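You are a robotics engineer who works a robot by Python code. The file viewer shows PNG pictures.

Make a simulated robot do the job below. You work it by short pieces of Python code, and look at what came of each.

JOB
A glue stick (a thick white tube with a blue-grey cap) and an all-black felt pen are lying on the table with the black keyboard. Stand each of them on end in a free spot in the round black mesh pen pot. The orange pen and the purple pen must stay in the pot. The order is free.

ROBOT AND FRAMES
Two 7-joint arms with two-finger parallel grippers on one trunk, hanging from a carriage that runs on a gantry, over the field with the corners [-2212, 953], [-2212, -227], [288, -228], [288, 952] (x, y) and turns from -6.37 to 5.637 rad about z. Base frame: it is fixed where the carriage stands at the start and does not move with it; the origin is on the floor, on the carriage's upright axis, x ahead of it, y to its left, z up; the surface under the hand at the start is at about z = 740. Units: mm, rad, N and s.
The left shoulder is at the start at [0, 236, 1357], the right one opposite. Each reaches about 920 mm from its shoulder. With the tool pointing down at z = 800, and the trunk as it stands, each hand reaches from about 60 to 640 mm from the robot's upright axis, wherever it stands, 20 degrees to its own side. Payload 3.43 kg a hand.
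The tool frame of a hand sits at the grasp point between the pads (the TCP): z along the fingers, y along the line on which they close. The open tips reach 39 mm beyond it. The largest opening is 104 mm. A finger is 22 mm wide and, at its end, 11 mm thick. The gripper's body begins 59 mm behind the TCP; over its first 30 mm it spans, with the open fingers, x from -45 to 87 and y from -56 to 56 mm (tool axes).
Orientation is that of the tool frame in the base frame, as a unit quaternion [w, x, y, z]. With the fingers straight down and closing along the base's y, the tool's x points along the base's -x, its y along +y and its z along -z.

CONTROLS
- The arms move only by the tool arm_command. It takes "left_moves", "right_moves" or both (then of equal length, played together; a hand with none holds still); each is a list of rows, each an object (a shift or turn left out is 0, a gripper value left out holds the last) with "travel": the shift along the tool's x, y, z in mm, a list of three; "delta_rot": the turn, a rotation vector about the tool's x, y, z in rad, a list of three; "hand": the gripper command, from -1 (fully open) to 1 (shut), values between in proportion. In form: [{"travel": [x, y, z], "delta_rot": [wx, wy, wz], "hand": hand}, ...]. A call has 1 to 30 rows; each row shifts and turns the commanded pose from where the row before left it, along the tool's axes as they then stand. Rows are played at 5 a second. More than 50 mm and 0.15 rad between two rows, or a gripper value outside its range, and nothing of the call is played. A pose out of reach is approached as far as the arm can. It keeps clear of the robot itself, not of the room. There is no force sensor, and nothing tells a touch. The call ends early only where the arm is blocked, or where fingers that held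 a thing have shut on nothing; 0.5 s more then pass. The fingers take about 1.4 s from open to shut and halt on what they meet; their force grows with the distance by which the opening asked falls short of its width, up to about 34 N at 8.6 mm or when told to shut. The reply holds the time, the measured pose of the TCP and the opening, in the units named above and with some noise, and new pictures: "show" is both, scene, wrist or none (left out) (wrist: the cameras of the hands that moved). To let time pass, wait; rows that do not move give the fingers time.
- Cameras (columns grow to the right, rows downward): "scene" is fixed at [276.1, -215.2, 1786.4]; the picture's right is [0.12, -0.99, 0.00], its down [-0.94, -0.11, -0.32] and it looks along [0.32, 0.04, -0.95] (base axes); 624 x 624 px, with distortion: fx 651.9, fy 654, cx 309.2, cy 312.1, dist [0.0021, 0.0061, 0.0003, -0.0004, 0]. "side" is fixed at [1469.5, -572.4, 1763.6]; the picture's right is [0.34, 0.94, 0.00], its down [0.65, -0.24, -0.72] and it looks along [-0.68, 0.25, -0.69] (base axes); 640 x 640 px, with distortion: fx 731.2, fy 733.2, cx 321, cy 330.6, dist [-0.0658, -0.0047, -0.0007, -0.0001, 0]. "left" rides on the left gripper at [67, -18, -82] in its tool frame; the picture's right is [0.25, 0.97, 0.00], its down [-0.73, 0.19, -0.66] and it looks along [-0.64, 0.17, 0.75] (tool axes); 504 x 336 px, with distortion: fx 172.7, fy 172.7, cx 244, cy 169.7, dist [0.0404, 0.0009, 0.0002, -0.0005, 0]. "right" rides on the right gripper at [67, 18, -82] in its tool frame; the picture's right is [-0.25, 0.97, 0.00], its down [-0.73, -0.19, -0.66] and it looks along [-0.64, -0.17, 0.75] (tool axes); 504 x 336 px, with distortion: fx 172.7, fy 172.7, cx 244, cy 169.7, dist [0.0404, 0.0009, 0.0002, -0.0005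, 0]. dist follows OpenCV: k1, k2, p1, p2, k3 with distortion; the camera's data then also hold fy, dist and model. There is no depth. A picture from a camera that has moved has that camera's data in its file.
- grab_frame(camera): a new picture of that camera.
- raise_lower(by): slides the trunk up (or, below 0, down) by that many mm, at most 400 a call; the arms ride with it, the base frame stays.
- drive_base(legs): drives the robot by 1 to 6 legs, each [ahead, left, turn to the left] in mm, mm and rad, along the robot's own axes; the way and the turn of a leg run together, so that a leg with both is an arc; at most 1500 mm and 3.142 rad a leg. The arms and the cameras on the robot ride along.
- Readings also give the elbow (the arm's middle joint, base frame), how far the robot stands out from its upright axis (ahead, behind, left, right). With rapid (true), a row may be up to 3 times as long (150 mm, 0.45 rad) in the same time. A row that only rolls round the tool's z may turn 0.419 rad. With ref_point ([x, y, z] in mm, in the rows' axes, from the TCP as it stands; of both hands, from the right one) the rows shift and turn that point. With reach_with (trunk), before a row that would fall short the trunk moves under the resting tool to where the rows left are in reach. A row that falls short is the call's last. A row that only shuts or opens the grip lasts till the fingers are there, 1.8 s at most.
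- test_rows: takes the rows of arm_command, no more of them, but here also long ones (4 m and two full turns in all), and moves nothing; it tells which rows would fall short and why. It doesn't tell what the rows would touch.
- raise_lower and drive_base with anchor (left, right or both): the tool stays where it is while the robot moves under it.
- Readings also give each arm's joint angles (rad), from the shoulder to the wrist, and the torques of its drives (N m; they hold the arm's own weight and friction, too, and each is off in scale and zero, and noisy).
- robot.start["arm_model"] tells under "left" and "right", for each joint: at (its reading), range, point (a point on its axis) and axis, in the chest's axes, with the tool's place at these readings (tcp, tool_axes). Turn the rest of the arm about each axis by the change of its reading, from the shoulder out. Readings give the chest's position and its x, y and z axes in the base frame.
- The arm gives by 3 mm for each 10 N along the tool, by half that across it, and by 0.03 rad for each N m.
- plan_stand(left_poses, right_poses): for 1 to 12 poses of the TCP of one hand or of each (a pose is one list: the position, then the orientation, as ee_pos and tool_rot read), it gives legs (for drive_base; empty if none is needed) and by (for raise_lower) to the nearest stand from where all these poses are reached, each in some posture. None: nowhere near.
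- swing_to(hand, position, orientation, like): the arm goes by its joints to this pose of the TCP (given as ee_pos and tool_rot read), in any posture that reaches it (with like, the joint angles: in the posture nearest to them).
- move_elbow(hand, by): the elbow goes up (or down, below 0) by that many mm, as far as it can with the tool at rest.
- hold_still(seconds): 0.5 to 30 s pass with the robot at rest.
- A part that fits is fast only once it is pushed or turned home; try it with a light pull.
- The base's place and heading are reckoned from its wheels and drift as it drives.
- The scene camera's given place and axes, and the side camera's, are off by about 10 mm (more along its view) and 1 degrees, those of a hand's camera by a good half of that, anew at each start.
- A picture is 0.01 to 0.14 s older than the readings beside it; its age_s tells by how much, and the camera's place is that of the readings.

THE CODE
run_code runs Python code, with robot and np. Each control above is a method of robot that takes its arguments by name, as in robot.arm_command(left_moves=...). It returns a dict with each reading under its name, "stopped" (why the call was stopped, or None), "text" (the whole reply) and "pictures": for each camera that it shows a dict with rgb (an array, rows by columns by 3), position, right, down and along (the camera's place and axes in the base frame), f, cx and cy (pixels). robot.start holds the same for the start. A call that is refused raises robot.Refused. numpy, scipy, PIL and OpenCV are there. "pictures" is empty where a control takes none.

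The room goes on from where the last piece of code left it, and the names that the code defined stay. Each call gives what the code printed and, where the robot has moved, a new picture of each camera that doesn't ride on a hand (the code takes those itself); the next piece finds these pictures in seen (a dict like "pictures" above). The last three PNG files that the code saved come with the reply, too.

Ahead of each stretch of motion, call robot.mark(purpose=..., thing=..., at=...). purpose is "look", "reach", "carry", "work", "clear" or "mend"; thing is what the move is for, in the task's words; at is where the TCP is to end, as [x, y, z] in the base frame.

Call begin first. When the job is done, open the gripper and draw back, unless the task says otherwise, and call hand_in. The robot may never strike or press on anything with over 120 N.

Request:
begin()

```text
The code runs in /workdir/runs/start0.
time_s: 0.0
left_ee_pos: [330.1, -21.0, 1106.0]
left_tool_rot: [0.0, 0.001, 1.0, 0.0]
left_finger_gap: 104.1
left_joint angles: [-0.663, -0.602, 1.66, 1.002, 1.288, -2.854, 1.953]
left_joint torques: [1.37, 14.96, 16.1, 7.61, -0.11, 0.09, -0.24]
left_elbow: [55.3, 192.7, 1178.3]
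right_ee_pos: [367.6, -301.7, 1055.3]
right_tool_rot: [-0.001, 0.0, 1.0, 0.0]
right_finger_gap: 104.1
right_joint angles: [0.178, -0.693, 1.342, 1.412, 1.847, 2.861, 1.669]
right_joint torques: [-0.45, 7.98, 14.53, 9.32, -0.05, 0.08, 0.01]
right_elbow: [23.6, -242.4, 1128.4]
trunk travel left (down, up): [-370.0, 270.0]
robot x, y, heading: [-0.4, -3.6, 0.001]
stands out: [420.0, 183.0, 378.0, 368.0]
chest position: [0.5, 0.0, 1357.0]
chest axes: [[1.0, 0.0, 0.0], [0.0, 1.0, 0.0], [0.0, 0.0, 1.0]]
at 0 s; pictures: scene, side
```

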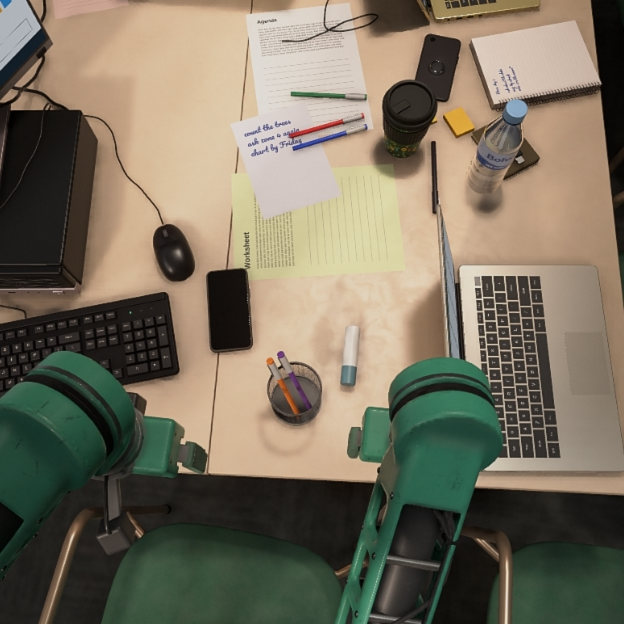

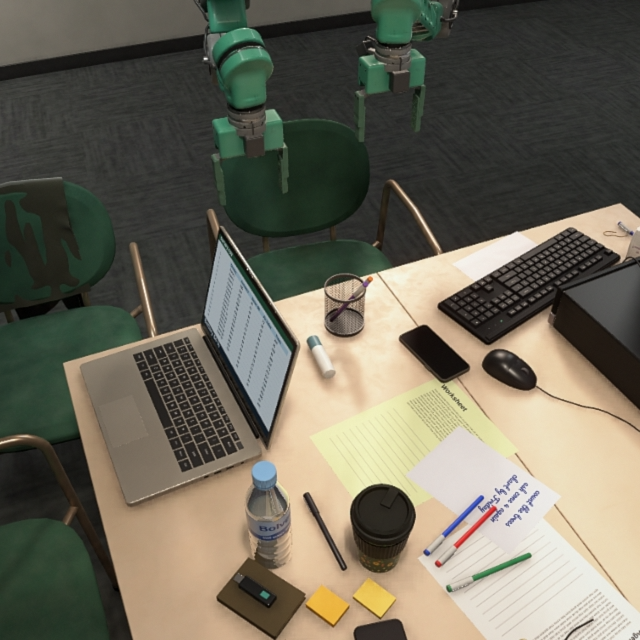

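```python
import cv2
from PIL import Image
print(robot.start.keys())
print(robot.start['arm_model'])
P={}
for c in ['scene','side','left','right']:
    r=robot.grab_frame(camera=c)
    P[c]=r['pictures'][c]
    print(c,{k:v for k,v in P[c].items() if k!='rgb'})
def crop(p,box,s,name):
    im=Image.fromarray(p['rgb']).crop(box); im=im.resize((im.width*s,im.height*s),Image.BICUBIC); im.save(name)
crop(P['scene'],(240,300,400,460),6,'a.png')
crop(P['side'],(280,250,420,390),7,'b.png')
Image.fromarray(np.vstack([P['left']['rgb'],P['right']['rgb']])).resize((1008,1344),Image.BICUBIC).save('c.png')
```

```text
dict_keys(['stopped', 'text', 'time_s', 'left_ee_pos', 'left_tool_rot', 'left_finger_gap', 'left_joint angles', 'left_joint torques', 'left_elbow', 'right_ee_pos', 'right_tool_rot', 'right_finger_gap', 'right_joint angles', 'right_joint torques', 'right_elbow', 'trunk travel left (down, up)', 'robot x, y, heading', 'stands out', 'chest position', 'chest axes', 'pictures', 'arm_model'])
{'left': {'at': [-0.6641, -0.60266, 1.65998, 1.00182, 1.28875, -2.85396, 1.95285], 'range': [[-1.8675, 1.8675], [-1.15192, 2.16421], [-0.45379, 1.65806], [0.03491, 2.56563], [-2.86234, 2.86234], [-2.86234, 2.86234], [-3.00197, 3.00197]], 'point': [[0.0, 235.9, 102.8], [0.0, 235.9, 0.0], [-72.2, 292.4, -133.2], [53.2, 194.2, -179.9], [150.9, 117.8, -156.5], [329.0, -21.6, -36.4], [329.0, -21.6, -106.4]], 'axis': [[0.0, 0.0, 1.0], [-0.6163, -0.7875, 0.0], [-0.6163, -0.7875, 0.0], [-0.6163, -0.7875, 0.0], [-0.6955, 0.5443, -0.4691], [-0.8036, 0.3229, 0.4999], [-0.0003, 0.0001, 1.0]], 'slides': [False, False, False, False, False, False, False], 'tcp': [329.1, -21.6, -250.9], 'tool_axes': [[-1.0, 0.0, -0.0003], [0.0, 1.0, -0.0001], [0.0003, -0.0001, -1.0]]}, 'right': {'at': [0.17785, -0.69359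, 1.34163, 1.41232, 1.84691, 2.86007, 1.66923], 'range': [[-1.8675, 1.8675], [-1.15192, 2.16421], [-0.45379, 1.65806], [0.03491, 2.56563], [-2.86234, 2.86234], [-2.86234, 2.86234], [-3.00197, 3.00197]], 'point': [[0.0, -235.9, 102.8], [0.0, -235.9, 0.0], [-101.7, -217.6, -124.3], [23.8, -240.2, -230.6], [145.8, -262.1, -207.0], [368.3, -302.1, -86.6], [368.3, -302.1, -156.6]], 'axis': [[0.0, 0.0, -1.0], [-0.1768, -0.9842, 0.0], [-0.1768, -0.9842, 0.0], [-0.1768, -0.9842, 0.0], [0.8687, -0.1561, 0.4702], [0.8618, 0.085, -0.5001], [0.0001, 0.0, -1.0]], 'slides': [False, False, False, False, False, False, False], 'tcp': [368.3, -302.1, -301.1], 'tool_axes': [[-1.0, 0.0, 0.0], [0.0, 1.0, 0.0], [0.0001, 0.0, -1.0]]}}
scene {'position': array([ 276.1, -215.2, 1786.4]), 'right': array([ 0.1199, -0.9928,  0.    ]), 'down': array([-0.9394, -0.1134, -0.3234]), 'along': array([ 0.3211,  0.0388, -0.9463]), 'f': 651.9, 'cx': 309.2, 'cy': 312.1, 'fy': 654.0, 'dist': array([ 0.0021,  0.0061,  0.0003, -0.0004,  0.    ]), 'model': 'radial', 'age_s': 0.091}
side {'position': array([1469.5, -572.4, 1763.6]), 'right': array([0.3409, 0.9401, 0.    ]), 'down': array([ 0.6521, -0.2365, -0.7203]), 'along': array([-0.6772,  0.2456, -0.6936]), 'f': 731.2, 'cx': 321.0, 'cy': 330.6, 'fy': 733.2, 'dist': array([-0.0658, -0.0047, -0.0007, -0.0001,  0.    ]), 'model': 'radial', 'age_s': 0.095}
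left {'position': array([ 262.5,  -37.9, 1188. ]), 'right': array([-2.521e-01,  9.677e-01, -8.000e-04]), 'down': array([0.7293, 0.1906, 0.657 ]), 'along': array([ 0.636 ,  0.165 , -0.7539]), 'f': 172.7, 'cx': 244.0, 'cy': 169.7, 'fy': 172.7, 'dist': array([ 0.0404,  0.0009,  0.0002, -0.0005,  0.    ]), 'model': 'radial', 'age_s': 0.102}
right {'position': array([ 302.2, -284.4, 1138.2]), 'right': array([2.532e-01, 9.674e-01, 6.000e-04]), 'down': array([ 0.7284, -0.1911,  0.658 ]), 'along': array([ 0.6366, -0.1662, -0.753 ]), 'f': 172.7, 'cx': 244.0, 'cy': 169.7, 'fy': 172.7, 'dist': array([ 0.0404,  0.0009,  0.0002, -0.0005,  0.    ]), 'model': 'radial', 'age_s': 0.115}
at 0 s; pictures: a.png, b.png, c.png
```

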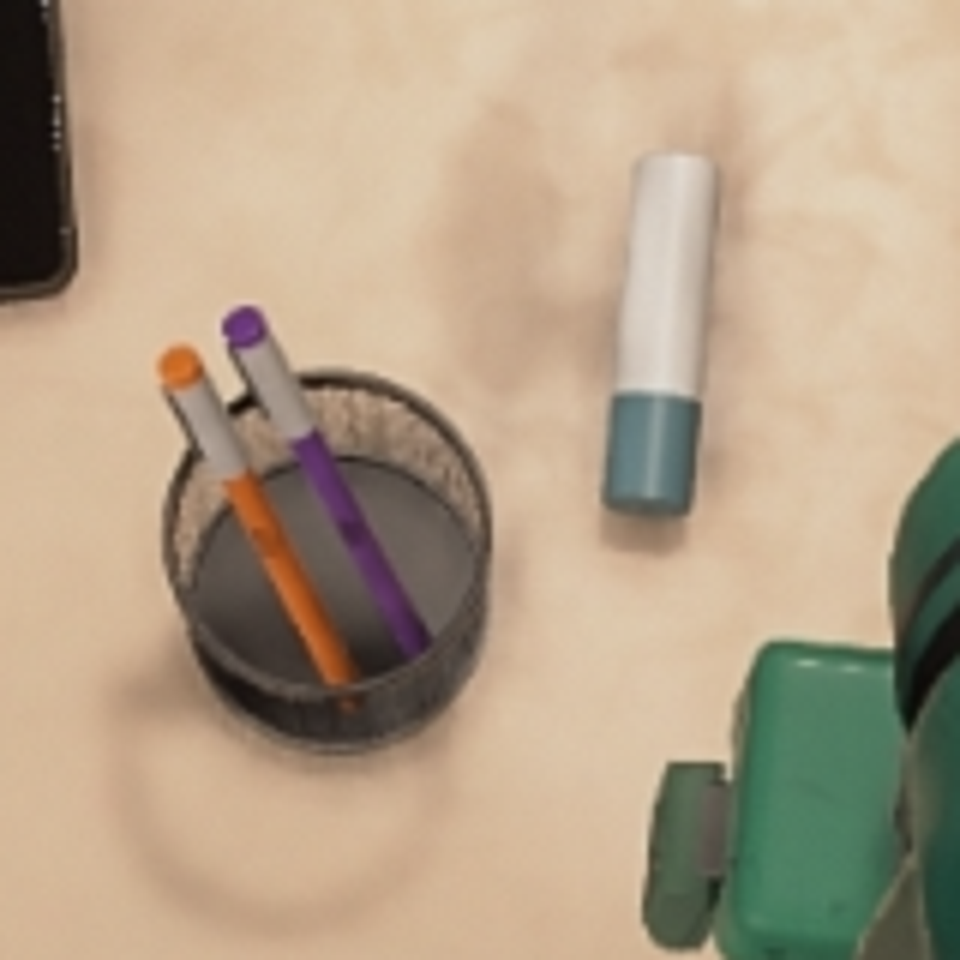

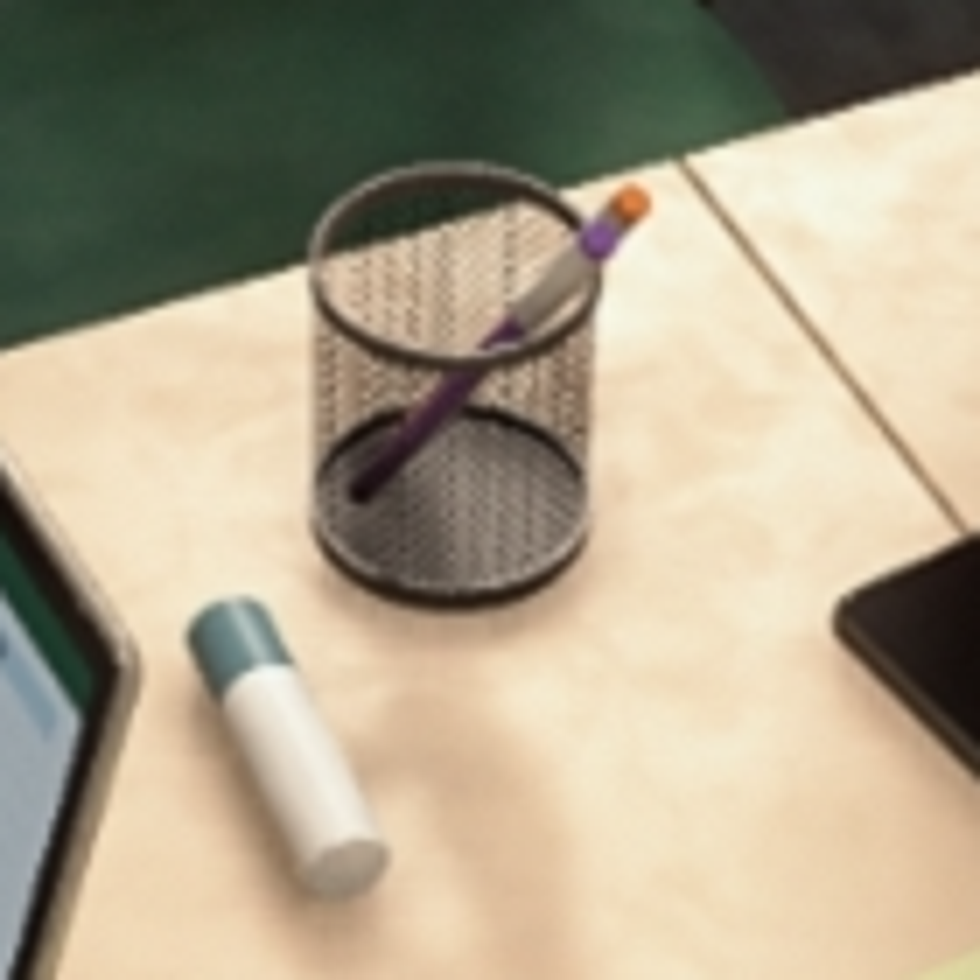

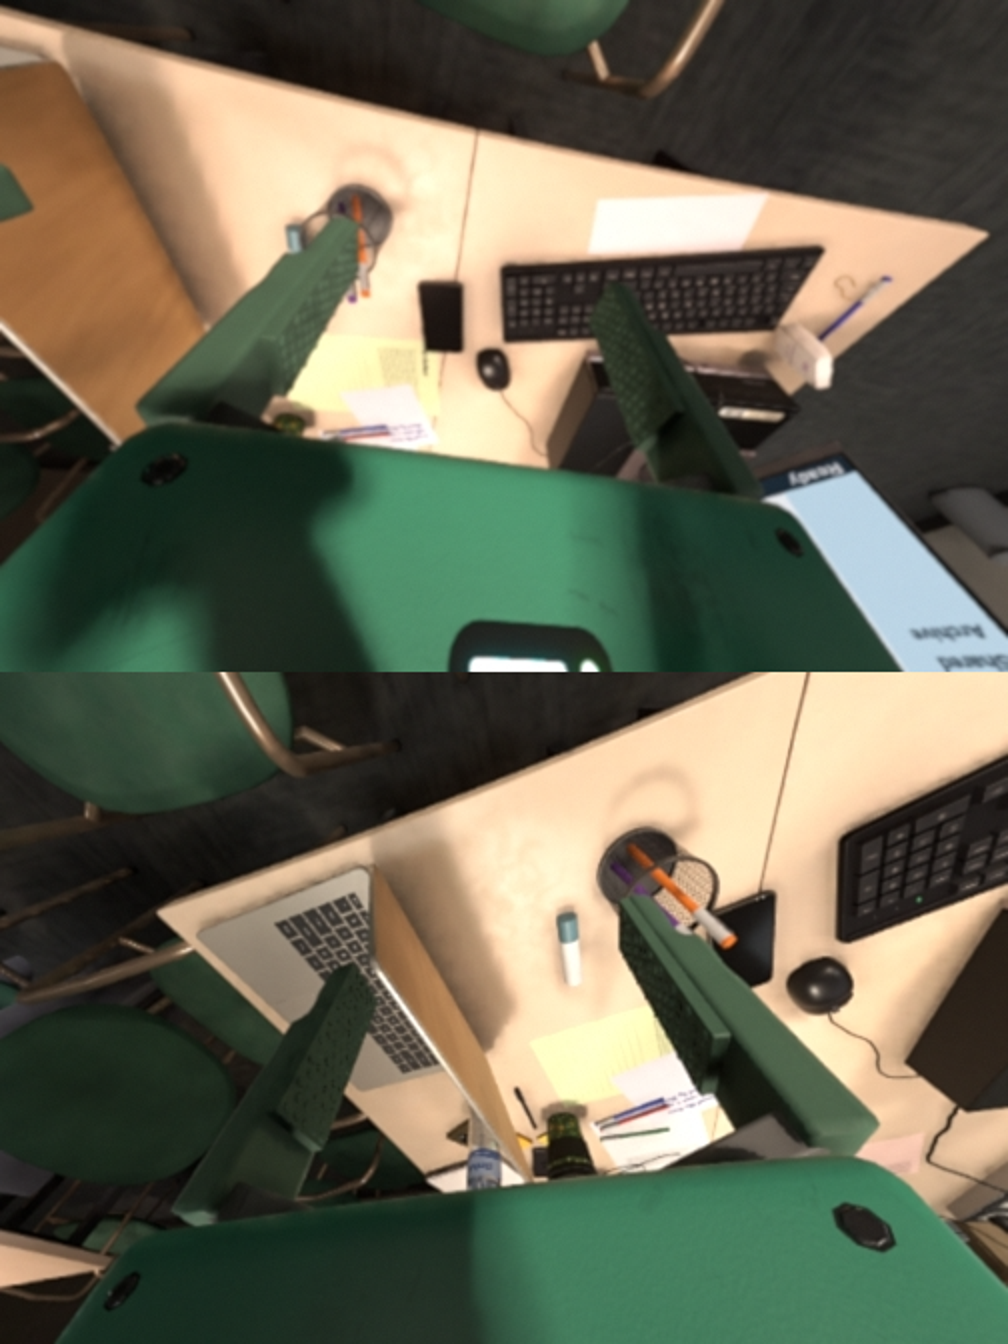

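```python
from scipy.spatial.transform import Rotation as Rot
def K(p): return np.array([[p['f'],0,p['cx']],[0,p['fy'],p['cy']],[0,0,1.]])
def Rm(p): return np.array([p['right'],p['down'],p['along']],float)
def ray(p,uv):
    n=cv2.undistortPoints(np.array([[uv]],float),K(p),np.array(p['dist'],float))[0,0]
    d=Rm(p).T@np.array([n[0],n[1],1]); return np.array(p['position'],float),d/np.linalg.norm(d)
def onz(p,uv,z):
    o,d=ray(p,uv); return o+d*(z-o[2])/d[2]
def proj(p,X):
    X=np.atleast_2d(np.array(X,float)); c=(X-p['position'])@Rm(p).T
    return cv2.projectPoints(c,np.zeros(3),np.zeros(3),K(p),np.array(p['dist'],float))[0][:,0]
def tri(*obs):
    A=np.zeros((3,3));b=np.zeros(3);rs=[]
    for p,uv in obs:
        o,d=ray(p,uv);M=np.eye(3)-np.outer(d,d);A+=M;b+=M@o;rs.append((o,M))
    X=np.linalg.solve(A,b); return X.round(1),[round(float(np.linalg.norm(M@(X-o))),1) for o,M in rs]
crop(P['scene'],(370,70,550,250),5,'a.png')
crop(P['side'],(230,445,425,640),5,'b.png')
crop(P['right'],(170,60,410,270),4,'c.png')
```

```text
at 0 s; pictures: a.png, b.png, c.png
```

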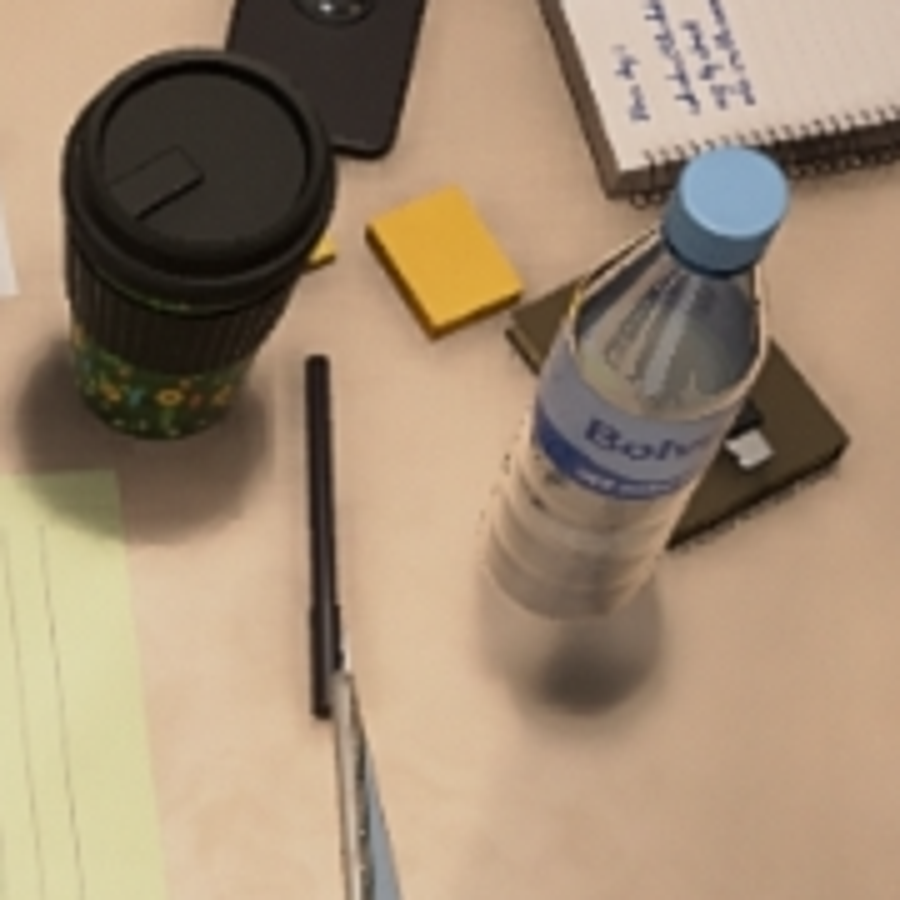

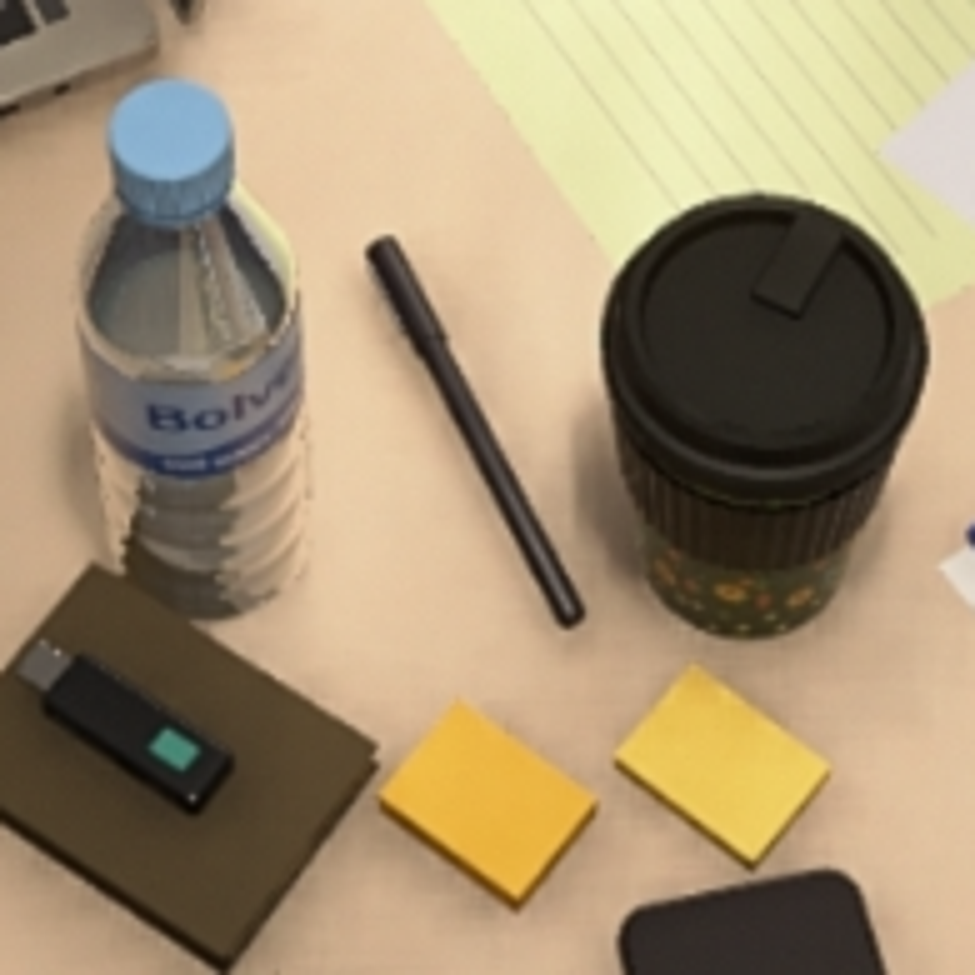

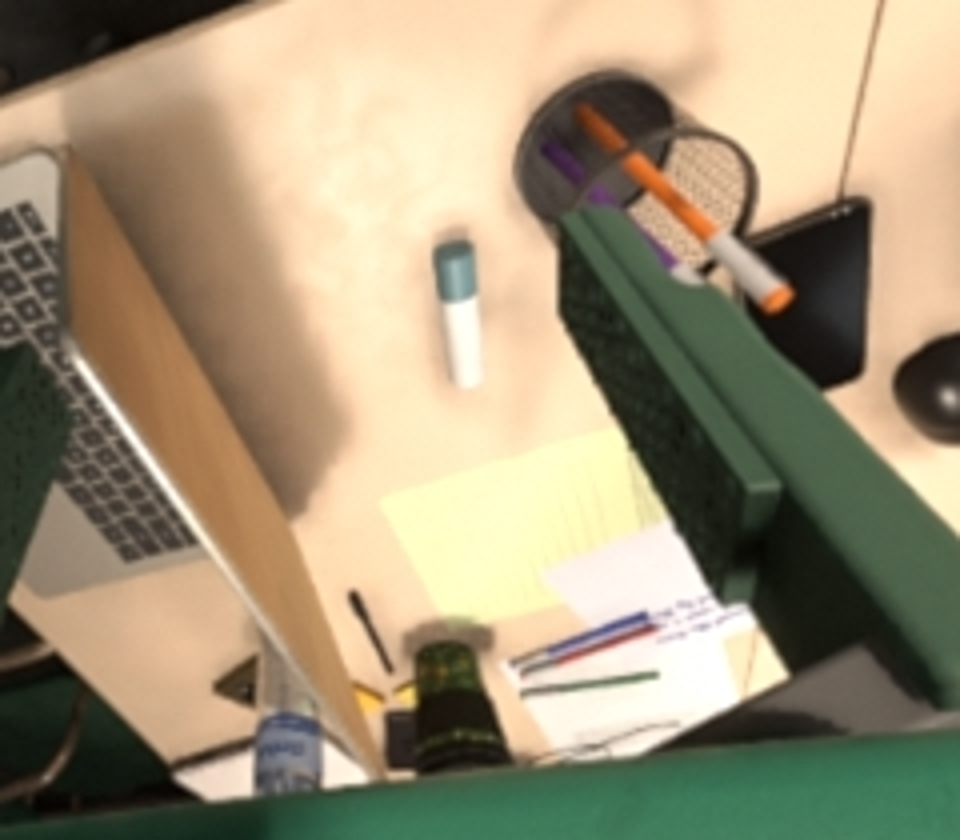

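```python
def c(x0,y0,s): return lambda X,Y:(x0+X/s-0.5,y0+Y/s-0.5)
sa=c(240,300,6); sb=c(280,250,7); sc=c(370,70,5); sd=c(230,445,5); rc=c(170,60,4)
S,D,R,L=P['scene'],P['side'],P['right'],P['left']
obs={
'glue cap end':[(S,sa(646,505)),(D,sb(222,615)),(R,rc(453,245))],
'glue base end':[(S,sa(678,158)),(D,sb(348,867)),(R,rc(468,384))],
'orange top':[(S,sa(180,366)),(D,sb(631,204)),(R,rc(779,298))],
'purple top':[(S,sa(244,325)),(D,sb(600,238))],
'pot rim c':[(S,sa(328,535)),(D,sb(456,264))],
'pot base c':[(S,sa(335,605)),(D,sb(451,505)),(R,rc(597,150))],
'pen cap end':[(S,sc(323,715)),(D,sd(380,245)),(R,rc(353,592))],
'pen far end':[(S,sc(317,357)),(D,sd(571,620)),(R,rc(391,672))],
'bottle top':[(S,sc(733,192)),(D,sd(171,130))],
'cup top':[(S,sc(203,165)),(D,sd(765,328))],
'postit corner':[(S,sc(435,322)),(D,sd(459,700))],
'sheet corner':[(S,(403,270)),(D,(310,436)),(R,rc(380,498))],
'laptop top far':[(S,sc(338,675)),(D,sb(130,660))],
}
for k,v in obs.items(): print(k,tri(*v),[onz(p,uv,745).round(0) for p,uv in v])
crop(P['scene'],(330,190,624,500),3,'a.png')
crop(P['side'],(60,200,360,520),3,'b.png')
crop(P['side'],(180,20,460,220),4,'c.png')
```

```text
glue cap end (array([ 504.7, -244.4,  762. ]), [7.3, 2.2, 6.5]) [array([ 515., -249.,  745.]), array([ 487., -237.,  745.]), array([ 507., -241.,  745.])]
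glue base end (array([ 605.2, -244.3,  761.3]), [4.3, 2.1, 3.6]) [array([ 614., -247.,  745.]), array([ 590., -237.,  745.]), array([ 614., -242.,  745.])]
orange top (array([ 502.4, -126.5,  875.7]), [4.5, 2.8, 3.5]) [array([ 538., -118.,  745.]), array([359., -57., 745.]), array([596., -48., 745.])]
purple top (array([ 516.7, -141.8,  880.9]), [2.5, 2.5]) [array([ 552., -134.,  745.]), array([370., -73., 745.])]
pot rim c (array([ 476. , -166.4,  846.3]), [2.7, 2.7]) [array([ 497., -164.,  745.]), array([ 367., -119.,  745.])]
pot base c (array([ 473. , -163.9,  751.9]), [5.9, 2.1, 4.8]) [array([ 478., -168.,  745.]), array([ 466., -159.,  745.]), array([ 472., -159.,  745.])]
pen cap end (array([ 832.3, -368.8,  749.3]), [6.2, 2.7, 5.7]) [array([ 842., -371.,  745.]), array([ 827., -366.,  745.]), array([ 829., -369.,  745.])]
pen far end (array([ 977.9, -358.1,  749.9]), [6.5, 2.8, 5.8]) [array([ 989., -360.,  745.]), array([ 973., -356.,  745.]), array([ 975., -358.,  745.])]
bottle top (array([ 911.8, -450.3,  962.7]), [0.4, 0.4]) [array([1080., -512.,  745.]), array([ 760., -418.,  745.])]
cup top (array([ 970.6, -300. ,  873.3]), [0.4, 0.4]) [array([1068., -312.,  745.]), array([ 899., -260.,  745.])]
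postit corner (array([ 995.1, -399.5,  765.1]), [0.3, 0.3]) [array([1009., -403.,  745.]), array([ 985., -396.,  745.])]
sheet corner (array([ 719.5, -322.3,  744.2]), [5.5, 2.7, 5.1]) [array([ 725., -324.,  745.]), array([ 718., -320.,  745.]), array([ 711., -322.,  745.])]
laptop top far (array([ 724.2, -338.7,  984.7]), [0.2, 0.2]) [array([ 858., -375.,  745.]), array([ 495., -267.,  745.])]
at 0 s; pictures: a.png, b.png, c.png
```

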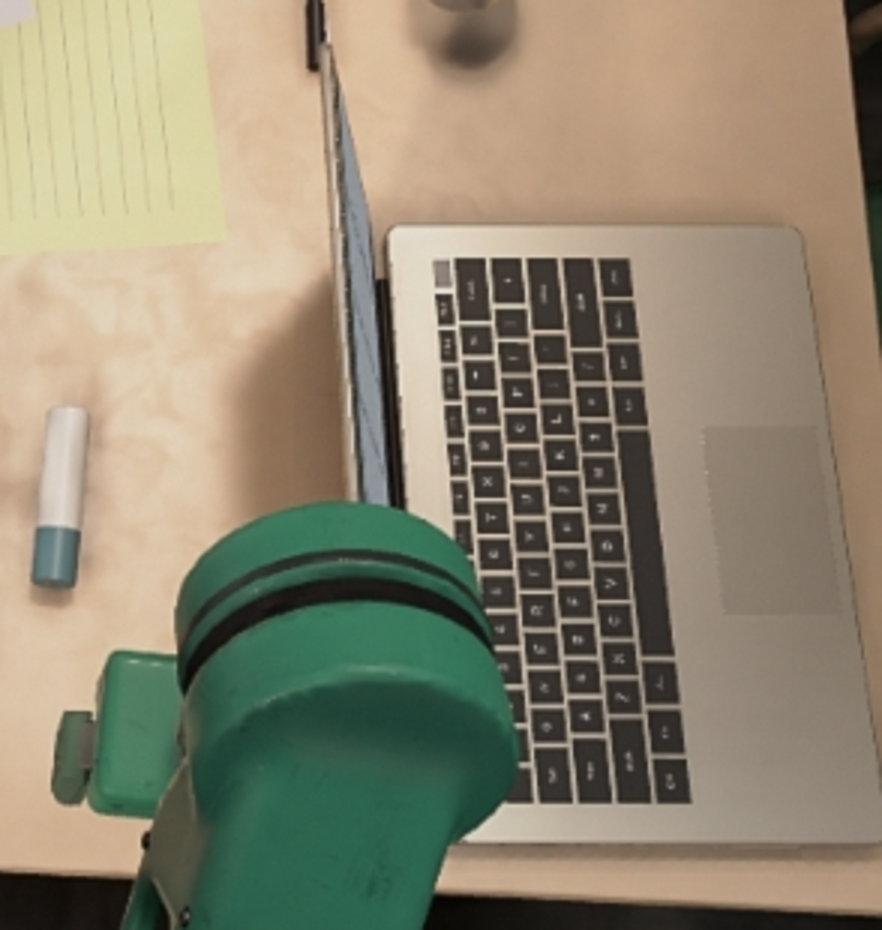

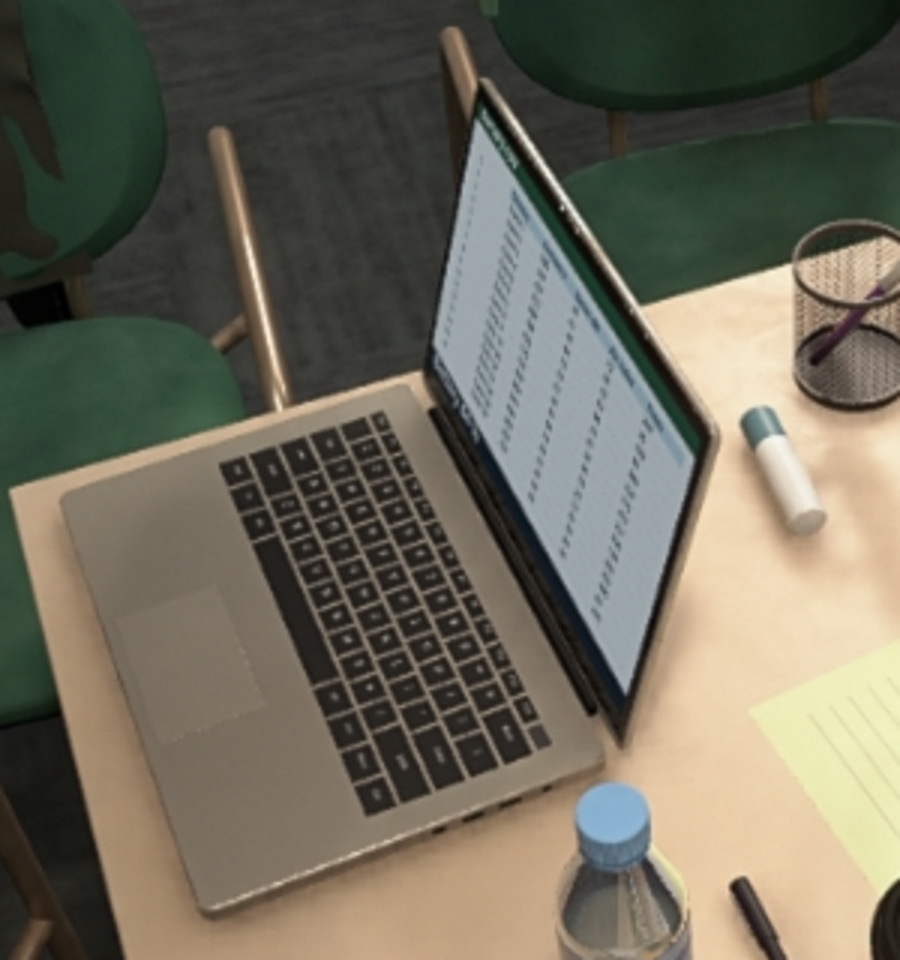

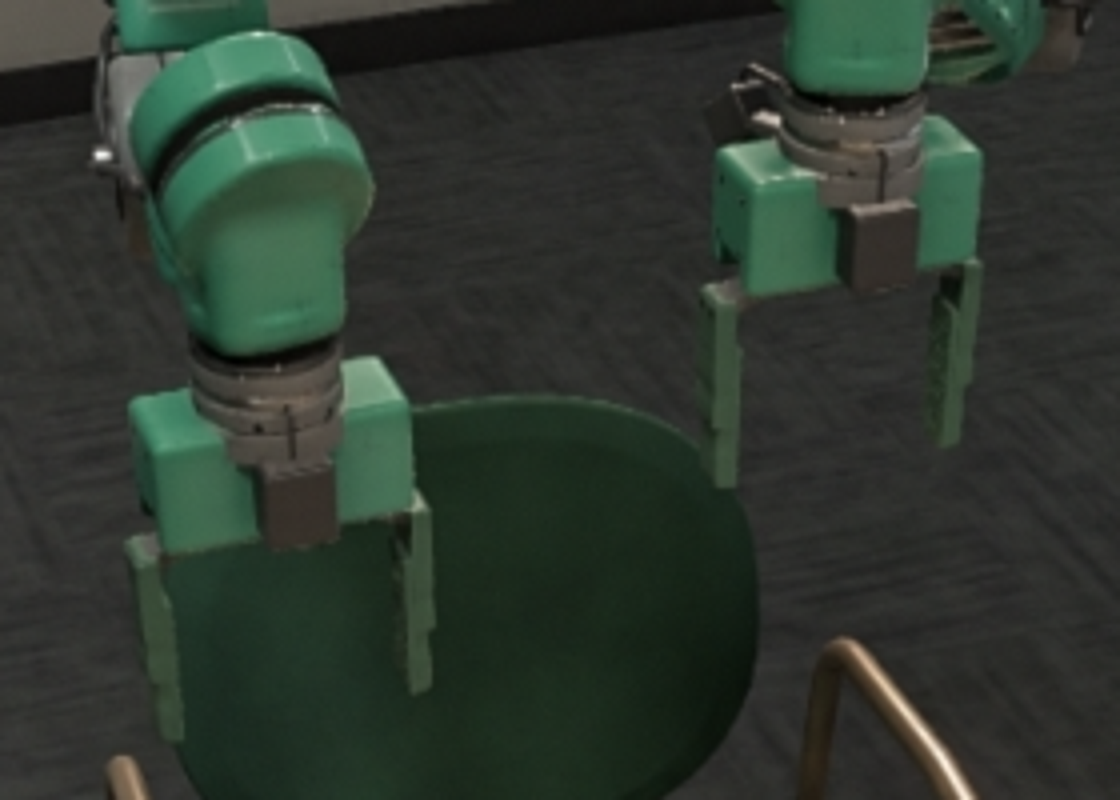

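```python
def avg(cam,n=6):
    rs=[robot.grab_frame(camera=cam) for _ in range(n)]
    ps=[r['pictures'][cam] for r in rs]
    p=dict(ps[0]); p['rgb']=np.mean([q['rgb'].astype(float) for q in ps],0).round().astype(np.uint8)
    for k in ['position','right','down','along']: p[k]=np.mean([q[k] for q in ps],0)
    p['rs']=[{k:v for k,v in r.items() if k!='pictures'} for r in rs]
    return p
P0={c_:avg(c_) for c_ in ['scene','side','left','right']}
print(P0['right']['rs'][0])
print([ (P0[k]['position'],P0[k]['along']) for k in ['left','right']])
def ortho(p,z,x0,x1,y0,y1,s):
    xs=np.arange(x1,x0,-1/s); ys=np.arange(y1,y0,-1/s)
    X,Y=np.meshgrid(xs,ys,indexing='ij'); pts=np.c_[X.ravel(),Y.ravel(),np.full(X.size,z)]
    cc=(pts-p['position'])@Rm(p).T; x=cc[:,0]/cc[:,2]; y=cc[:,1]/cc[:,2]; r2=x*x+y*y; k1,k2,p1,p2,k3=p['dist']
    f=1+k1*r2+k2*r2*r2; u=p['f']*(x*f+2*p1*x*y+p2*(r2+2*x*x))+p['cx']; v=p['fy']*(y*f+p1*(r2+2*y*y)+2*p2*x*y)+p['cy']
    return cv2.remap(p['rgb'],u.reshape(X.shape).astype(np.float32),v.reshape(X.shape).astype(np.float32),cv2.INTER_CUBIC)
crop(P0['scene'],(130,60,430,380),4,'a.png')
crop(P0['side'],(300,260,600,600),4,'b.png')
crop(P0['right'],(60,0,504,290),3,'c.png')
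```

```text
{'stopped': None, 'text': 'taken', 'taken': ''}
[(array([ 262.5,  -37.9, 1188. ]), array([ 0.636 ,  0.165 , -0.7539])), (array([ 302.2, -284.4, 1138.2]), array([ 0.6366, -0.1662, -0.753 ]))]
at 0 s; pictures: a.png, b.png, c.png
```

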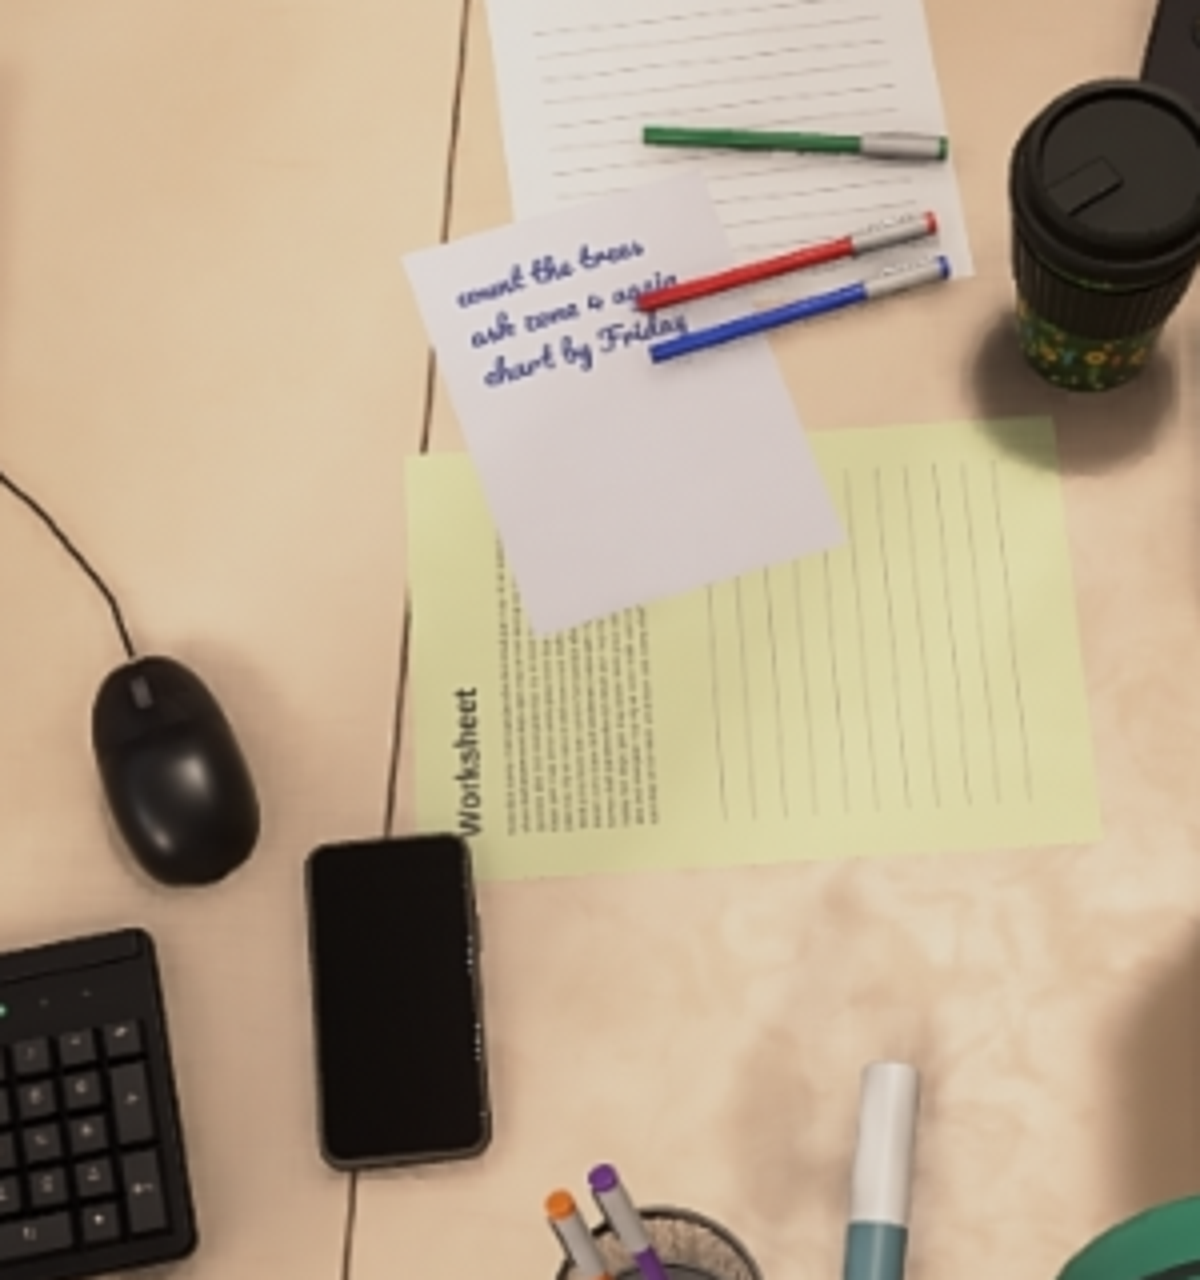

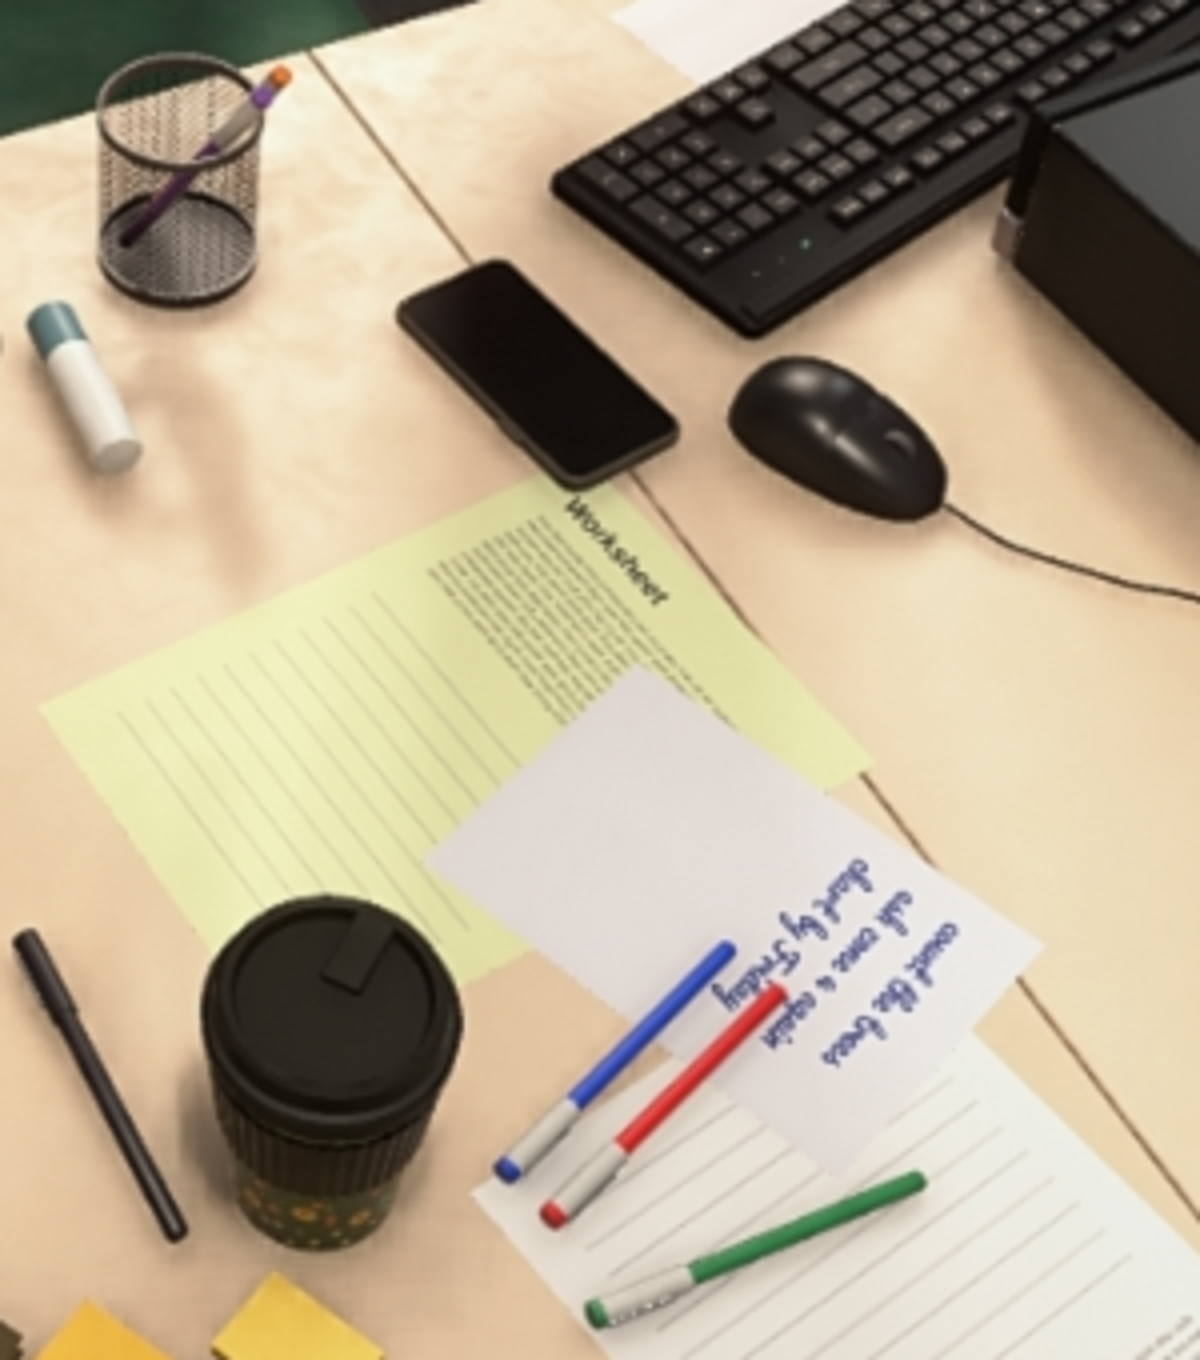

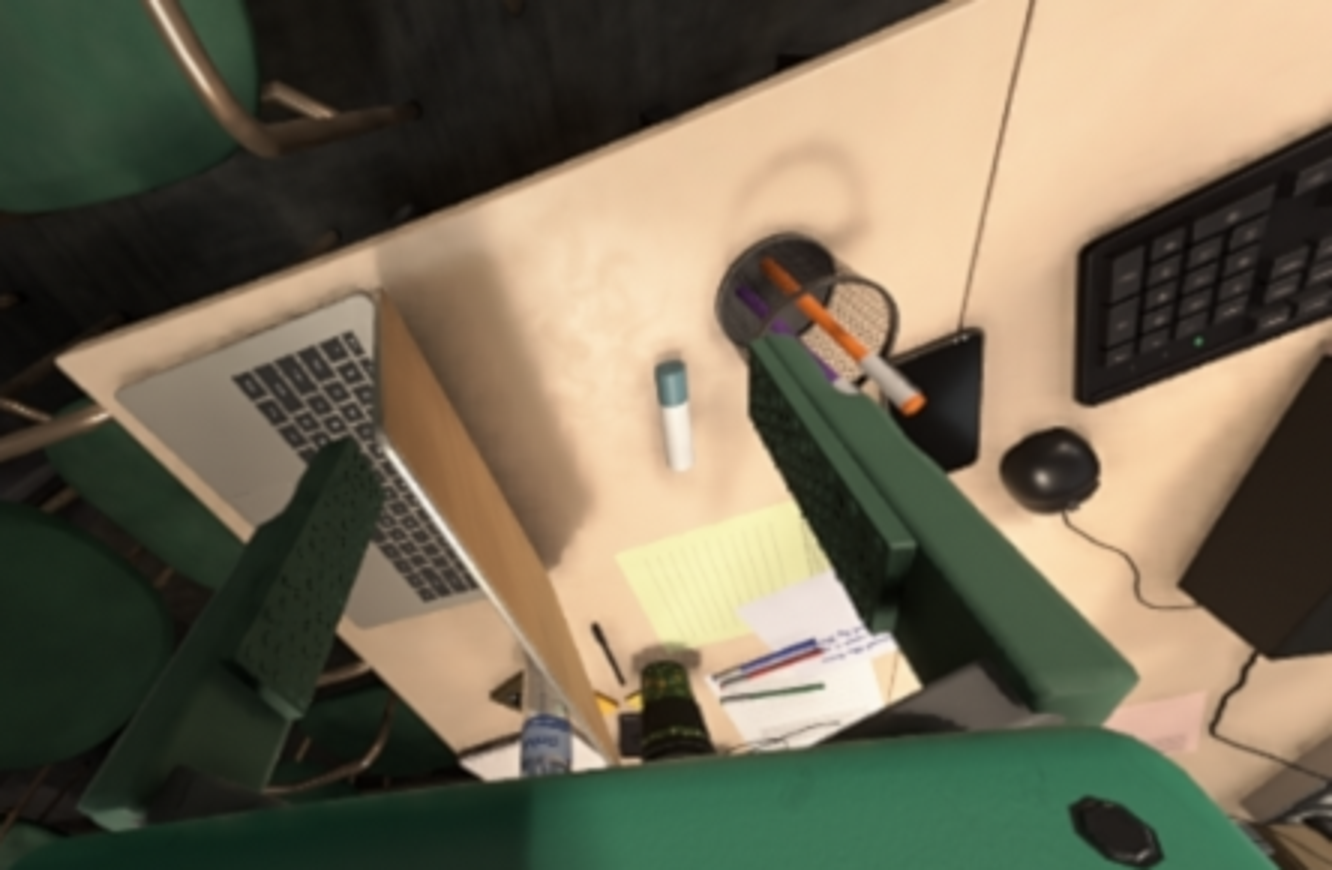

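```python
crop(P0['left'],(40,30,460,270),3,'a.png')
crop(P0['side'],(195,40,440,215),6,'b.png')
crop(P0['scene'],(20,340,240,570),5,'c.png')
```

```text
at 0 s; pictures: a.png, b.png, c.png
```

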